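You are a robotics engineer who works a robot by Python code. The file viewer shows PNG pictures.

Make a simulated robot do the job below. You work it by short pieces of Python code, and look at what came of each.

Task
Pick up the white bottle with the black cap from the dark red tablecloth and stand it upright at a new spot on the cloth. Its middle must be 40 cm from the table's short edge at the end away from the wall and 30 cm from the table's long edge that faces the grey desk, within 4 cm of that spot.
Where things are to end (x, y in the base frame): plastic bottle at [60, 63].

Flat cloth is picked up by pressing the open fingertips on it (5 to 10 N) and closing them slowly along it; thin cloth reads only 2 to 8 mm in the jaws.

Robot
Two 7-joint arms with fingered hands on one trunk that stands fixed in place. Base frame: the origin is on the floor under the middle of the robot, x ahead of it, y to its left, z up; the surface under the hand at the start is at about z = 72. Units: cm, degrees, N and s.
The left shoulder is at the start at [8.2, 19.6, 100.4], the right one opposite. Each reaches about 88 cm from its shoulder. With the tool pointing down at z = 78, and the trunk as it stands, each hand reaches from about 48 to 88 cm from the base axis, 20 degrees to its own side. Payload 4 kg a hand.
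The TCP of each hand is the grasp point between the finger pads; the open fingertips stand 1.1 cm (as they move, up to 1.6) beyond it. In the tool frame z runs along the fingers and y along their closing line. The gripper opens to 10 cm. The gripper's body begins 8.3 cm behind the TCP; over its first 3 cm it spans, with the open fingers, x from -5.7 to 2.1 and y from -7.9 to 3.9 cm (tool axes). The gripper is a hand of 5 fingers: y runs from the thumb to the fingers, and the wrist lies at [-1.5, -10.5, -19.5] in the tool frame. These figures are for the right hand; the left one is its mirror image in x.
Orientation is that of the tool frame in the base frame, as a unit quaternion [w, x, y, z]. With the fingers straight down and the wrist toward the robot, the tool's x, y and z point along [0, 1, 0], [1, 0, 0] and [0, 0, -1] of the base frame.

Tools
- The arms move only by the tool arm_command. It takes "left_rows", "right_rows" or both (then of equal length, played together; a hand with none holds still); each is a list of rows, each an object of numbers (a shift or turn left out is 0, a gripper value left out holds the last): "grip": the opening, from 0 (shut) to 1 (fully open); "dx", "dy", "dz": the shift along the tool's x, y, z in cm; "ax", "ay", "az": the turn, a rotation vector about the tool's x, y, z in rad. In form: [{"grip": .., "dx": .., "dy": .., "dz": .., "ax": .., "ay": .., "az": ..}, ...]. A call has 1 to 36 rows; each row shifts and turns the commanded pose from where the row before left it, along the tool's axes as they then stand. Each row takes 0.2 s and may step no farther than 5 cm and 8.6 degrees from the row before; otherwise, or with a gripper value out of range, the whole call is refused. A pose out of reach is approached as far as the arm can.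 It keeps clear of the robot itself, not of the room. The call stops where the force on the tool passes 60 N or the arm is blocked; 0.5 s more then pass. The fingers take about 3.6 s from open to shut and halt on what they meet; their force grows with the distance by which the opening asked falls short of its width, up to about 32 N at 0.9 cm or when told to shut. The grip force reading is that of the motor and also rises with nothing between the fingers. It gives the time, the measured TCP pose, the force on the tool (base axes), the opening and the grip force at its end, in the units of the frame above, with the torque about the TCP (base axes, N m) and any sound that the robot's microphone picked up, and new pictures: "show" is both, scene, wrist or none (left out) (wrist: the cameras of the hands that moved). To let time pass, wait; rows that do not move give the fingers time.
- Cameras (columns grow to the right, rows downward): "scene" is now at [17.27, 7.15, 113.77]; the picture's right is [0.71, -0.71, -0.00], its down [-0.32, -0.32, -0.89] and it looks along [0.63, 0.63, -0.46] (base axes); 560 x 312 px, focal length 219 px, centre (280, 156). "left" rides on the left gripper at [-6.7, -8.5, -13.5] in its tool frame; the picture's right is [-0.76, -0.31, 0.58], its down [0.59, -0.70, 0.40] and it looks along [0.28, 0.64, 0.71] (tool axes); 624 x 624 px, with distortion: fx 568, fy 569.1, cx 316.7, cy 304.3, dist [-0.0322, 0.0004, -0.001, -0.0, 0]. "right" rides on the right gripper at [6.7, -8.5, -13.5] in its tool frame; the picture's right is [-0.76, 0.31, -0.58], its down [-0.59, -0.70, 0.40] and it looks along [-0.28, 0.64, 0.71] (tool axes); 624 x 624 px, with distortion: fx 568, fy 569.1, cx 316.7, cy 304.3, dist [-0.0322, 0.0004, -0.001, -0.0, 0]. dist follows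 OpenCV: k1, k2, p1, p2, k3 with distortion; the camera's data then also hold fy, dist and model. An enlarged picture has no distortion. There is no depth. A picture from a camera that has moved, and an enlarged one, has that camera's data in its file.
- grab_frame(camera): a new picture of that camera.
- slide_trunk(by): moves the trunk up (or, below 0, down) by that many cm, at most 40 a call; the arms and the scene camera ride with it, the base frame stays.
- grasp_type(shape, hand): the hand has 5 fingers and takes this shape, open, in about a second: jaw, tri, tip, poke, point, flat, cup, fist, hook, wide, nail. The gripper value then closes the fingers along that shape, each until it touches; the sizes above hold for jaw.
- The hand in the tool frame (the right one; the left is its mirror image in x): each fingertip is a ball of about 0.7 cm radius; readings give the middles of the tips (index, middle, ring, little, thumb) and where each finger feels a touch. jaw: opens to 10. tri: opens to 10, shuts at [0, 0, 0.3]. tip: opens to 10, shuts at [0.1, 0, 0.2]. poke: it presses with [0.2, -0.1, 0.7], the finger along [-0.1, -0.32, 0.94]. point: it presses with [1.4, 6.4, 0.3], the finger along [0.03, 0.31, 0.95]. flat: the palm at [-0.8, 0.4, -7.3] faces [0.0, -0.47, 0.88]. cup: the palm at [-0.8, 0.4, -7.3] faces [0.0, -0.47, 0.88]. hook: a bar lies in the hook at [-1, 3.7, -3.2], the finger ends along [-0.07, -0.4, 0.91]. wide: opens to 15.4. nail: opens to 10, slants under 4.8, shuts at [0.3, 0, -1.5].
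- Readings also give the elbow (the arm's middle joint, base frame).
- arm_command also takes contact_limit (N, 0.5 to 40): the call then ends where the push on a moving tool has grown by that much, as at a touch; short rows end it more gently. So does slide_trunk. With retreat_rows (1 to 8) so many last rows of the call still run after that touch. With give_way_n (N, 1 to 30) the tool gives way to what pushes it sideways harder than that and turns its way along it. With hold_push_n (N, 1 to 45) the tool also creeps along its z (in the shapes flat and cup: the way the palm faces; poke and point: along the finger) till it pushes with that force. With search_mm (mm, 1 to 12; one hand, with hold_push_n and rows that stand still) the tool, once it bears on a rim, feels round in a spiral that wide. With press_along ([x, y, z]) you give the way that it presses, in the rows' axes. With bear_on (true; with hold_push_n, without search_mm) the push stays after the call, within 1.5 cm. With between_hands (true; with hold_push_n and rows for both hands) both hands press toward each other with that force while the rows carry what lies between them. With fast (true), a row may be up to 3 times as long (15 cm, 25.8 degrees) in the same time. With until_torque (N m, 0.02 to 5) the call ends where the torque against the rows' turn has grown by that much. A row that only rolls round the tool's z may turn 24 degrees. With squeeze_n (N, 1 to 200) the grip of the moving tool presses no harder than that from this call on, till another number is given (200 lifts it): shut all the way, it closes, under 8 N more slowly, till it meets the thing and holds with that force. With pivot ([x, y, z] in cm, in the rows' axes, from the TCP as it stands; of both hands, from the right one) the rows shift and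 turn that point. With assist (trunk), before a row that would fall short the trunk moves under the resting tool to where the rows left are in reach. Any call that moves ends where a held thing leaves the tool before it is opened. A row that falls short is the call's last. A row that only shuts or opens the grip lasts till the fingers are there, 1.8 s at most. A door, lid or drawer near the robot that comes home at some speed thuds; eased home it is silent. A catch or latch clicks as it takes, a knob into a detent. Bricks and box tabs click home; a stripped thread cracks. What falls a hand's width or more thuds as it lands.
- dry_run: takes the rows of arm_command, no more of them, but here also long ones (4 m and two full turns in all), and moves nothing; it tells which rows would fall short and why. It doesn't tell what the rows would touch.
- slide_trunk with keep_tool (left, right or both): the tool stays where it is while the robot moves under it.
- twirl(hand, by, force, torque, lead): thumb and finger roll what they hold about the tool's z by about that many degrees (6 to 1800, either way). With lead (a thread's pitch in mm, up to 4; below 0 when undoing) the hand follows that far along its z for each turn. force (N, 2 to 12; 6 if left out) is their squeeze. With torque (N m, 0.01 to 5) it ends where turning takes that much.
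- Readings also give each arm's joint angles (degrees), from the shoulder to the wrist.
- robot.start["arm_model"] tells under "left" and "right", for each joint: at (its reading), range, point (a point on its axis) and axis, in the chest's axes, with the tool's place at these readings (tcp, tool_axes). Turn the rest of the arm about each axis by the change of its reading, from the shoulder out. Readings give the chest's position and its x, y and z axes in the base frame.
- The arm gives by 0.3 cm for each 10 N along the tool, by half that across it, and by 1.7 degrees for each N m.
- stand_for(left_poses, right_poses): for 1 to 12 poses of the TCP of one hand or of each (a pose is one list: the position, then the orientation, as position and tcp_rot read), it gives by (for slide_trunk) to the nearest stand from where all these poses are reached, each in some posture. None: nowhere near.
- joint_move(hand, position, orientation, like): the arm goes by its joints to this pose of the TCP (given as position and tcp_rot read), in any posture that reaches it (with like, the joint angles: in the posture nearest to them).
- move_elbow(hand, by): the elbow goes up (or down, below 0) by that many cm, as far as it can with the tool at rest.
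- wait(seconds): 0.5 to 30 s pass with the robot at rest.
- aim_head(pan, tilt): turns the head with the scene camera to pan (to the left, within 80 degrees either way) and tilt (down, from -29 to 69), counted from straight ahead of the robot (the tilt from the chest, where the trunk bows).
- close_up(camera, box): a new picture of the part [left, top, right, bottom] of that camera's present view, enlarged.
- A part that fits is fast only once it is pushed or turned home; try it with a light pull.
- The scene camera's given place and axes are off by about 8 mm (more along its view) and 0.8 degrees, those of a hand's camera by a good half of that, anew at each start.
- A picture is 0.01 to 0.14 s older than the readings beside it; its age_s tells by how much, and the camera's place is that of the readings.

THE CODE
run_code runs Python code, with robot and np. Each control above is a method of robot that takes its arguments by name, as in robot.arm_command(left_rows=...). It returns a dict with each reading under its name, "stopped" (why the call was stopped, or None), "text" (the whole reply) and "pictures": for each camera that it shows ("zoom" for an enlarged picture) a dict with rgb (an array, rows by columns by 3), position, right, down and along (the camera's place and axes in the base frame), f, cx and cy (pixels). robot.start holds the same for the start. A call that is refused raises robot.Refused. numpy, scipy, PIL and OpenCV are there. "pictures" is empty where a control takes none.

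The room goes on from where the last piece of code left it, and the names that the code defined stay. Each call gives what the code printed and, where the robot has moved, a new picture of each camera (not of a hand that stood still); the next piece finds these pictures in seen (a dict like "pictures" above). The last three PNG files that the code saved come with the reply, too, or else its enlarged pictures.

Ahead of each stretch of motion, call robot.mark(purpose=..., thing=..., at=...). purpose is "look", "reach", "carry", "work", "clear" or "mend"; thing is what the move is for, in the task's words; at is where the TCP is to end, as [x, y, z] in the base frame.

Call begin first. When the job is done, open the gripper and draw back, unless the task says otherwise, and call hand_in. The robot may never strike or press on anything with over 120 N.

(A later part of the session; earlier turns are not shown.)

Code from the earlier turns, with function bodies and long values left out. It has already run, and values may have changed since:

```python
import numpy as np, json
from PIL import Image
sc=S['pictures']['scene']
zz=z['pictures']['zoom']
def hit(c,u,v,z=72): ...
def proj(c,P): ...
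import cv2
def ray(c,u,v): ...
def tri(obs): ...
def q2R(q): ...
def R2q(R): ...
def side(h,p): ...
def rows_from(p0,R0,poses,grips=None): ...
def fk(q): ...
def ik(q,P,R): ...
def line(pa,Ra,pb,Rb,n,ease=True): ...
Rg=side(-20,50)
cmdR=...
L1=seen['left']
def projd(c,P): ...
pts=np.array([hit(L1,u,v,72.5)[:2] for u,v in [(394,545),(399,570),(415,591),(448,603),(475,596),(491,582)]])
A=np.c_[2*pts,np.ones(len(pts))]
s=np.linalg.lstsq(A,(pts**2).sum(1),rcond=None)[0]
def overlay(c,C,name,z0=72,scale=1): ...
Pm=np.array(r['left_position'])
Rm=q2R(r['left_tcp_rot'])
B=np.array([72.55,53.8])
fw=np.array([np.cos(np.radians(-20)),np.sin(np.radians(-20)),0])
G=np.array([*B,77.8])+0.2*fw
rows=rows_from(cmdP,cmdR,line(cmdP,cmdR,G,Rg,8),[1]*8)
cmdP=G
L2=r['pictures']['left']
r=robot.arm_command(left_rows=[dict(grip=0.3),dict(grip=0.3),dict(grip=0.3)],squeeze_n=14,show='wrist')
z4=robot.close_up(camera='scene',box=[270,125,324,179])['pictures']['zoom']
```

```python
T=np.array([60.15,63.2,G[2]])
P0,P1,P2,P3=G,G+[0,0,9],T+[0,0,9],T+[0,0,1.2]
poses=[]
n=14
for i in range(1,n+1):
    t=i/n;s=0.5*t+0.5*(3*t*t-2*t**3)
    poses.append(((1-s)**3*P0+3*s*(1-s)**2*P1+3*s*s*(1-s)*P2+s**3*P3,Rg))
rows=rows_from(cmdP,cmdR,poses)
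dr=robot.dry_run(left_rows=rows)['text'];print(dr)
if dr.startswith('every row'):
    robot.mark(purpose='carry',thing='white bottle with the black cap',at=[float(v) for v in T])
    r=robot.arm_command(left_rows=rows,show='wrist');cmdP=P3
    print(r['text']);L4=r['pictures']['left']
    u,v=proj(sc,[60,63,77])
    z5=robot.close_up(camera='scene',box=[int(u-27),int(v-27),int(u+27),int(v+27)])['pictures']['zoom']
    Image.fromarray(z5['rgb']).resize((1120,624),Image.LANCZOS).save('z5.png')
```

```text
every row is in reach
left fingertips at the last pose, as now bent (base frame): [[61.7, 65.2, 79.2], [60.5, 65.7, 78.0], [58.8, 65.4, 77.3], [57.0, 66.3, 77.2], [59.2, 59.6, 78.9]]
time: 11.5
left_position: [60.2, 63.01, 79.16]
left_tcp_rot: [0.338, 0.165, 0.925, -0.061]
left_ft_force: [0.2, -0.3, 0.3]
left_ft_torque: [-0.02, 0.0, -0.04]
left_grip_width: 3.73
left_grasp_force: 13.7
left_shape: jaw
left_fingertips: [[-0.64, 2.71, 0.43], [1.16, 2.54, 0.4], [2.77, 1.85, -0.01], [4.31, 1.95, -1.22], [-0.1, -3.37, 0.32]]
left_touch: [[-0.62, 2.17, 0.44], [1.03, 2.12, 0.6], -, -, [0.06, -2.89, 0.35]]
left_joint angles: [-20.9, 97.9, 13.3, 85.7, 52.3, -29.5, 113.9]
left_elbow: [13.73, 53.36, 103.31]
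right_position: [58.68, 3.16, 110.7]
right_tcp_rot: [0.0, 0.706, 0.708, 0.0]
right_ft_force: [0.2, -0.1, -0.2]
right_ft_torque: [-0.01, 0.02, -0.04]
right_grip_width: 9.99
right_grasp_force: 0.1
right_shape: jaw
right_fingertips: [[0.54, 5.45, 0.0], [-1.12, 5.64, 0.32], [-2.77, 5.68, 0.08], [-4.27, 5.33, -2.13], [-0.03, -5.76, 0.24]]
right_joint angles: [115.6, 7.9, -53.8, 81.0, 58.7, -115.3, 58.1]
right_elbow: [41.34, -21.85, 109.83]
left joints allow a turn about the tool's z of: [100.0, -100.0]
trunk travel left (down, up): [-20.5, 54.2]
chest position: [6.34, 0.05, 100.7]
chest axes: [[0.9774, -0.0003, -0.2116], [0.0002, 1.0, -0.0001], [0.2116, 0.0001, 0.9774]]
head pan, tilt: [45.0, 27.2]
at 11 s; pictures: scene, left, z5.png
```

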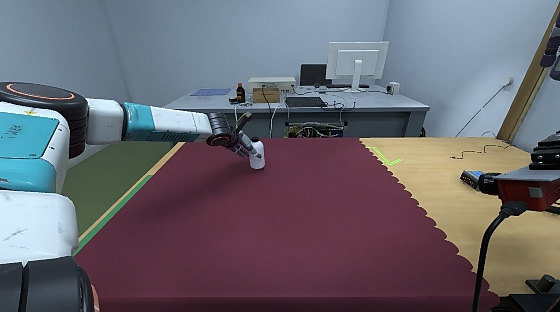

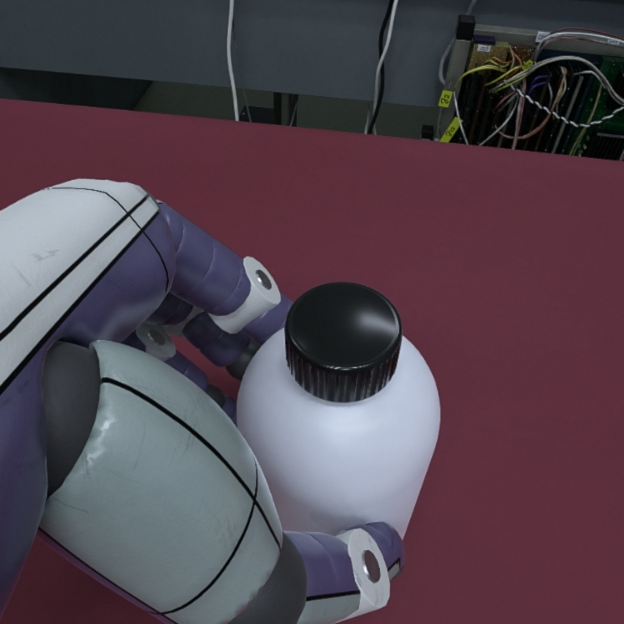

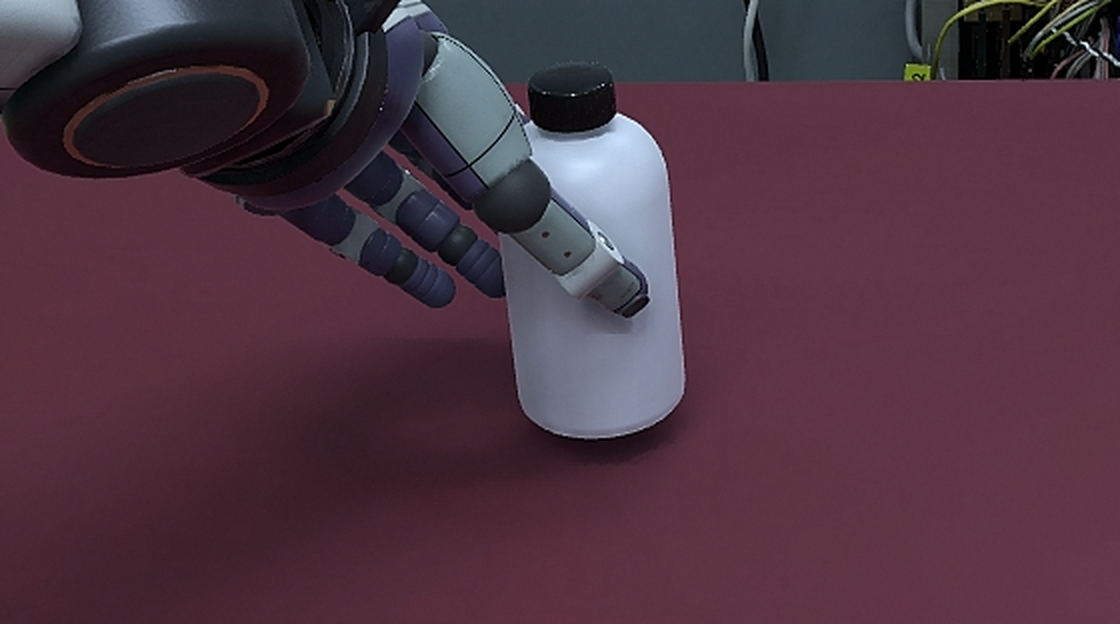

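```python
poses=[(cmdP-[0,0,0.2*i],Rg) for i in range(1,9)]
r=robot.arm_command(left_rows=rows_from(cmdP,cmdR,poses),contact_limit=2.5,show='wrist')
print(r['stopped']);print(r['text'])
z6=robot.close_up(camera='scene',box=[int(u-27),int(v-27),int(u+27),int(v+27)])['pictures']['zoom']
Image.fromarray(z6['rgb']).resize((1120,624),Image.LANCZOS).save('z6.png')
```

```text
stopped in row 8 (left hand): the force on the tool changed by as much as was asked; the commanded pose now lies on the row's line, as far along as the tool got
time: 13.6
left_position: [60.06, 63.07, 78.01]
left_tcp_rot: [0.338, 0.165, 0.925, -0.06]
left_ft_force: [0.4, -0.9, 0.8]
left_ft_torque: [-0.04, 0.02, 0.03]
left_grip_width: 3.97
left_grasp_force: 13.9
left_shape: jaw
left_fingertips: [[-0.55, 2.68, 0.38], [1.14, 2.59, 0.4], [2.89, 1.62, 0.07], [4.31, 1.95, -1.22], [-0.1, -3.37, 0.28]]
left_touch: [[-0.55, 2.2, 0.32], [1.01, 2.09, 0.51], -, -, [0.01, -2.86, 0.42]]
left_joint angles: [-24.5, 98.8, 14.1, 85.0, 50.2, -27.5, 117.3]
left_elbow: [14.21, 53.32, 103.24]
right_position: [58.66, 3.17, 110.7]
right_tcp_rot: [0.0, 0.706, 0.708, 0.0]
right_ft_force: [0.3, -0.5, -0.3]
right_ft_torque: [0.0, 0.05, 0.02]
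right_grip_width: 9.99
right_grasp_force: 0.1
right_shape: jaw
right_fingertips: [[0.54, 5.45, 0.0], [-1.12, 5.64, 0.32], [-2.77, 5.68, 0.08], [-4.27, 5.33, -2.13], [-0.03, -5.76, 0.24]]
right_joint angles: [115.5, 7.9, -53.8, 81.0, 58.7, -115.4, 58.2]
right_elbow: [41.34, -21.85, 109.83]
left joints allow a turn about the tool's z of: [30.0, -100.0]
trunk travel left (down, up): [-20.4, 54.3]
chest position: [6.32, 0.04, 100.7]
chest axes: [[0.9774, 0.0003, -0.2115], [-0.0003, 1.0, 0.0], [0.2115, 0.0001, 0.9774]]
head pan, tilt: [45.0, 27.2]
stopped in row 8 (left hand): the force on the tool changed by as much as was asked; the commanded pose now lies on the row's line, as far along as the tool got
at 14 s; pictures: scene, left, z6.png
```

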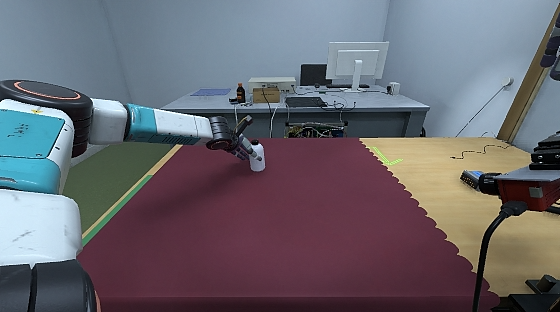

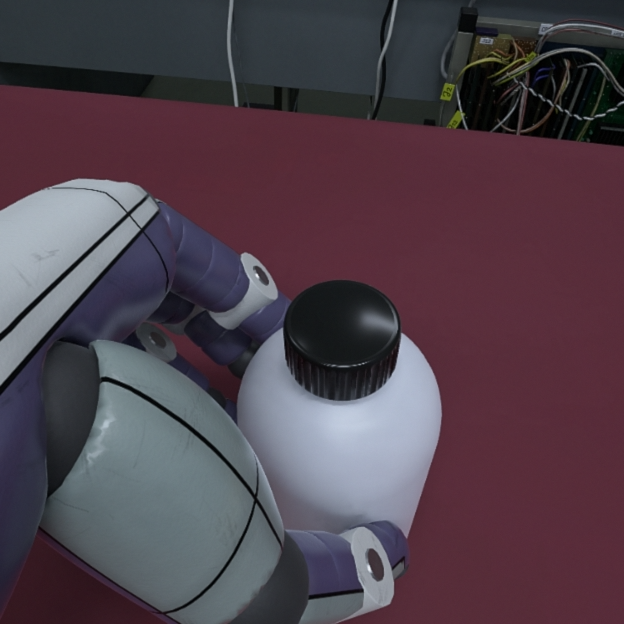

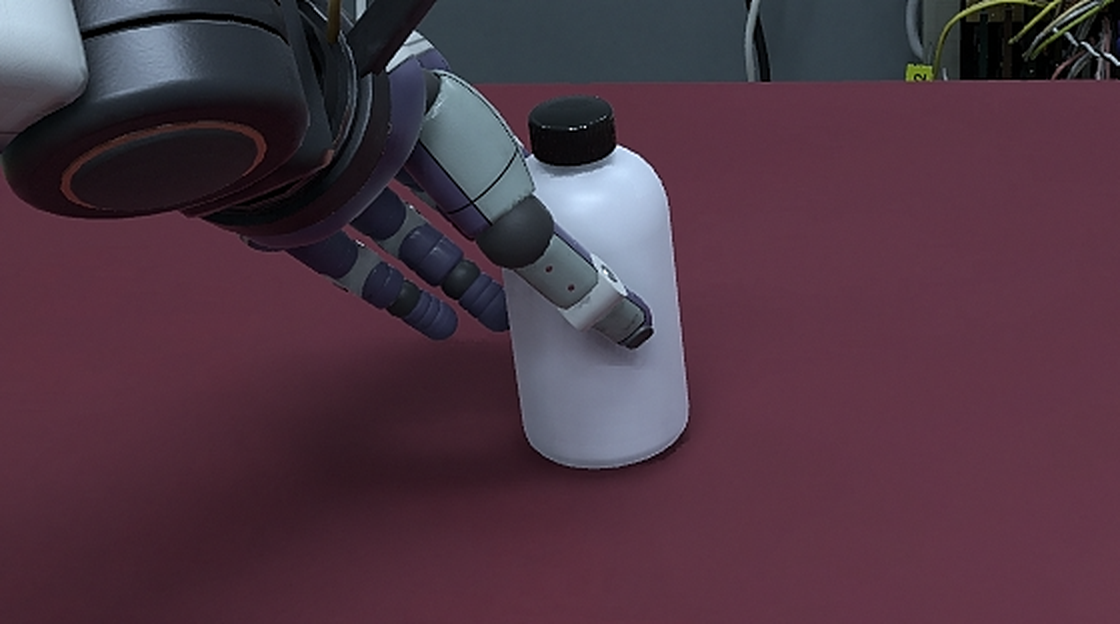

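```python
cur=np.array(r['left_position']);back=cur-Rg.apply([0,0,17])
rows=[dict(grip=0.6),dict(grip=1.0)]+rows_from(cur,Rg,line(cur,Rg,back,Rg,8),[1]*8)
dr=robot.dry_run(left_rows=rows)['text'];print(dr)
if dr.startswith('every row'):
    robot.mark(purpose='clear',thing='white bottle with the black cap',at=[float(x) for x in back])
    r=robot.arm_command(left_rows=rows,show='wrist')
    print(r['text']);L5=r['pictures']['left']
    overlay(L5,[60,63],'ov.png')
    z7=robot.close_up(camera='scene',box=[int(u-27),int(v-27),int(u+27),int(v+27)])['pictures']['zoom']
    Image.fromarray(z7['rgb']).resize((1120,624),Image.LANCZOS).save('z7.png')
```

```text
every row is in reach
left fingertips at the last pose, as now bent (base frame): [[51.5, 69.0, 91.0], [50.2, 69.4, 89.9], [48.4, 69.0, 89.1], [46.8, 70.0, 89.1], [49.0, 63.5, 90.8]]
time: 18.3
left_position: [49.81, 66.85, 90.96]
left_tcp_rot: [0.336, 0.164, 0.925, -0.059]
left_ft_force: [-0.4, -0.3, 0.0]
left_ft_torque: [0.01, 0.05, -0.02]
left_grip_width: 10.02
left_grasp_force: 0.0
left_shape: jaw
left_fingertips: [[-0.6, 5.59, 0.07], [1.16, 5.7, 0.37], [2.86, 5.7, 0.02], [4.28, 5.35, -2.08], [0.1, -5.78, 0.3]]
left_joint angles: [-10.0, 69.7, 52.0, 95.0, 57.0, -68.1, 70.3]
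left_elbow: [6.37, 52.77, 90.5]
right_position: [58.66, 3.24, 110.73]
right_tcp_rot: [0.0, 0.706, 0.708, 0.0]
right_ft_force: [-0.1, 0.0, -0.1]
right_ft_torque: [0.0, -0.02, -0.01]
right_grip_width: 9.99
right_grasp_force: 0.1
right_shape: jaw
right_fingertips: [[0.54, 5.45, 0.0], [-1.12, 5.64, 0.32], [-2.77, 5.68, 0.08], [-4.27, 5.33, -2.13], [-0.03, -5.76, 0.24]]
right_joint angles: [115.5, 7.9, -53.8, 81.0, 58.6, -115.4, 58.1]
right_elbow: [41.41, -21.89, 109.95]
left joints allow a turn about the tool's z of: [110.0, -120.0]
trunk travel left (down, up): [-20.4, 54.3]
chest position: [6.33, 0.06, 100.7]
chest axes: [[0.9774, 0.0002, -0.2116], [-0.0003, 1.0, -0.0002], [0.2116, 0.0003, 0.9774]]
head pan, tilt: [45.0, 27.2]
at 18 s; pictures: scene, left, ov.png, z7.png
```

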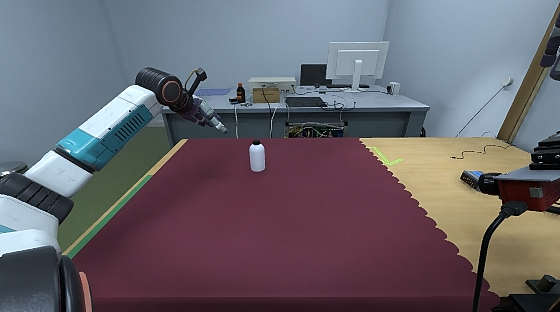

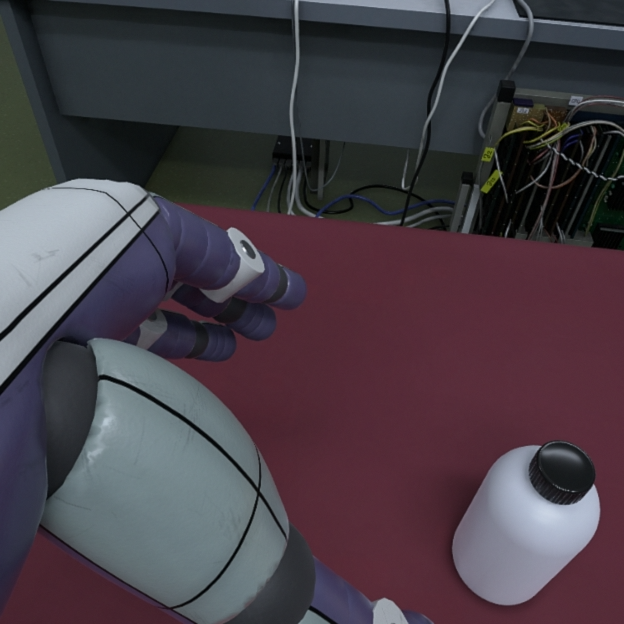

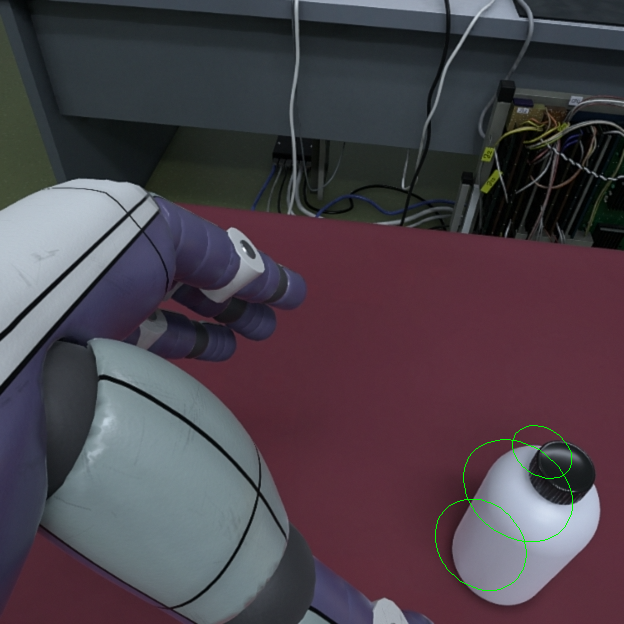

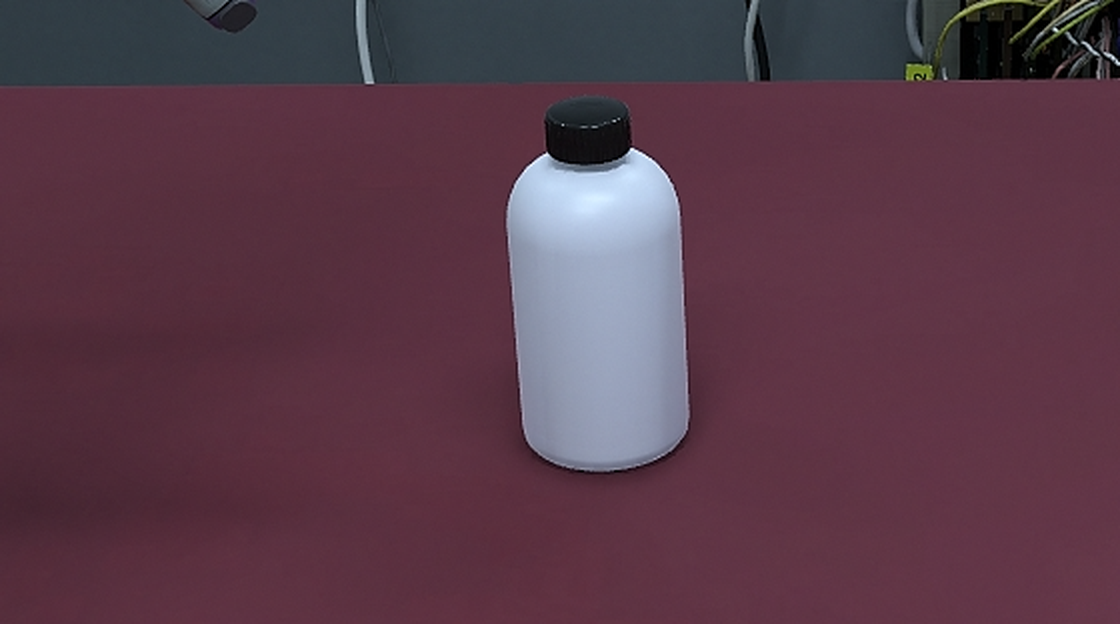

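```python
C=hit(L5,566,466,83.3);print('centre',C,'off',np.linalg.norm(C[:2]-[60,63]))
E=hit(L5,450,231);print('to long edge',(E[0]+E[1]-C[0]-C[1])/2**.5)
print('to short edge',(57.87-(C[1]-C[0]))/2**.5)
```

```text
centre [60.18 61.86 83.3 ] off 1.1571390335537661
to long edge 29.904497817842664
to short edge 39.73708230237744
at 18 s; pictures: none, as the robot has not moved
```

Request:
hand_in()

```text
Handed in.
```

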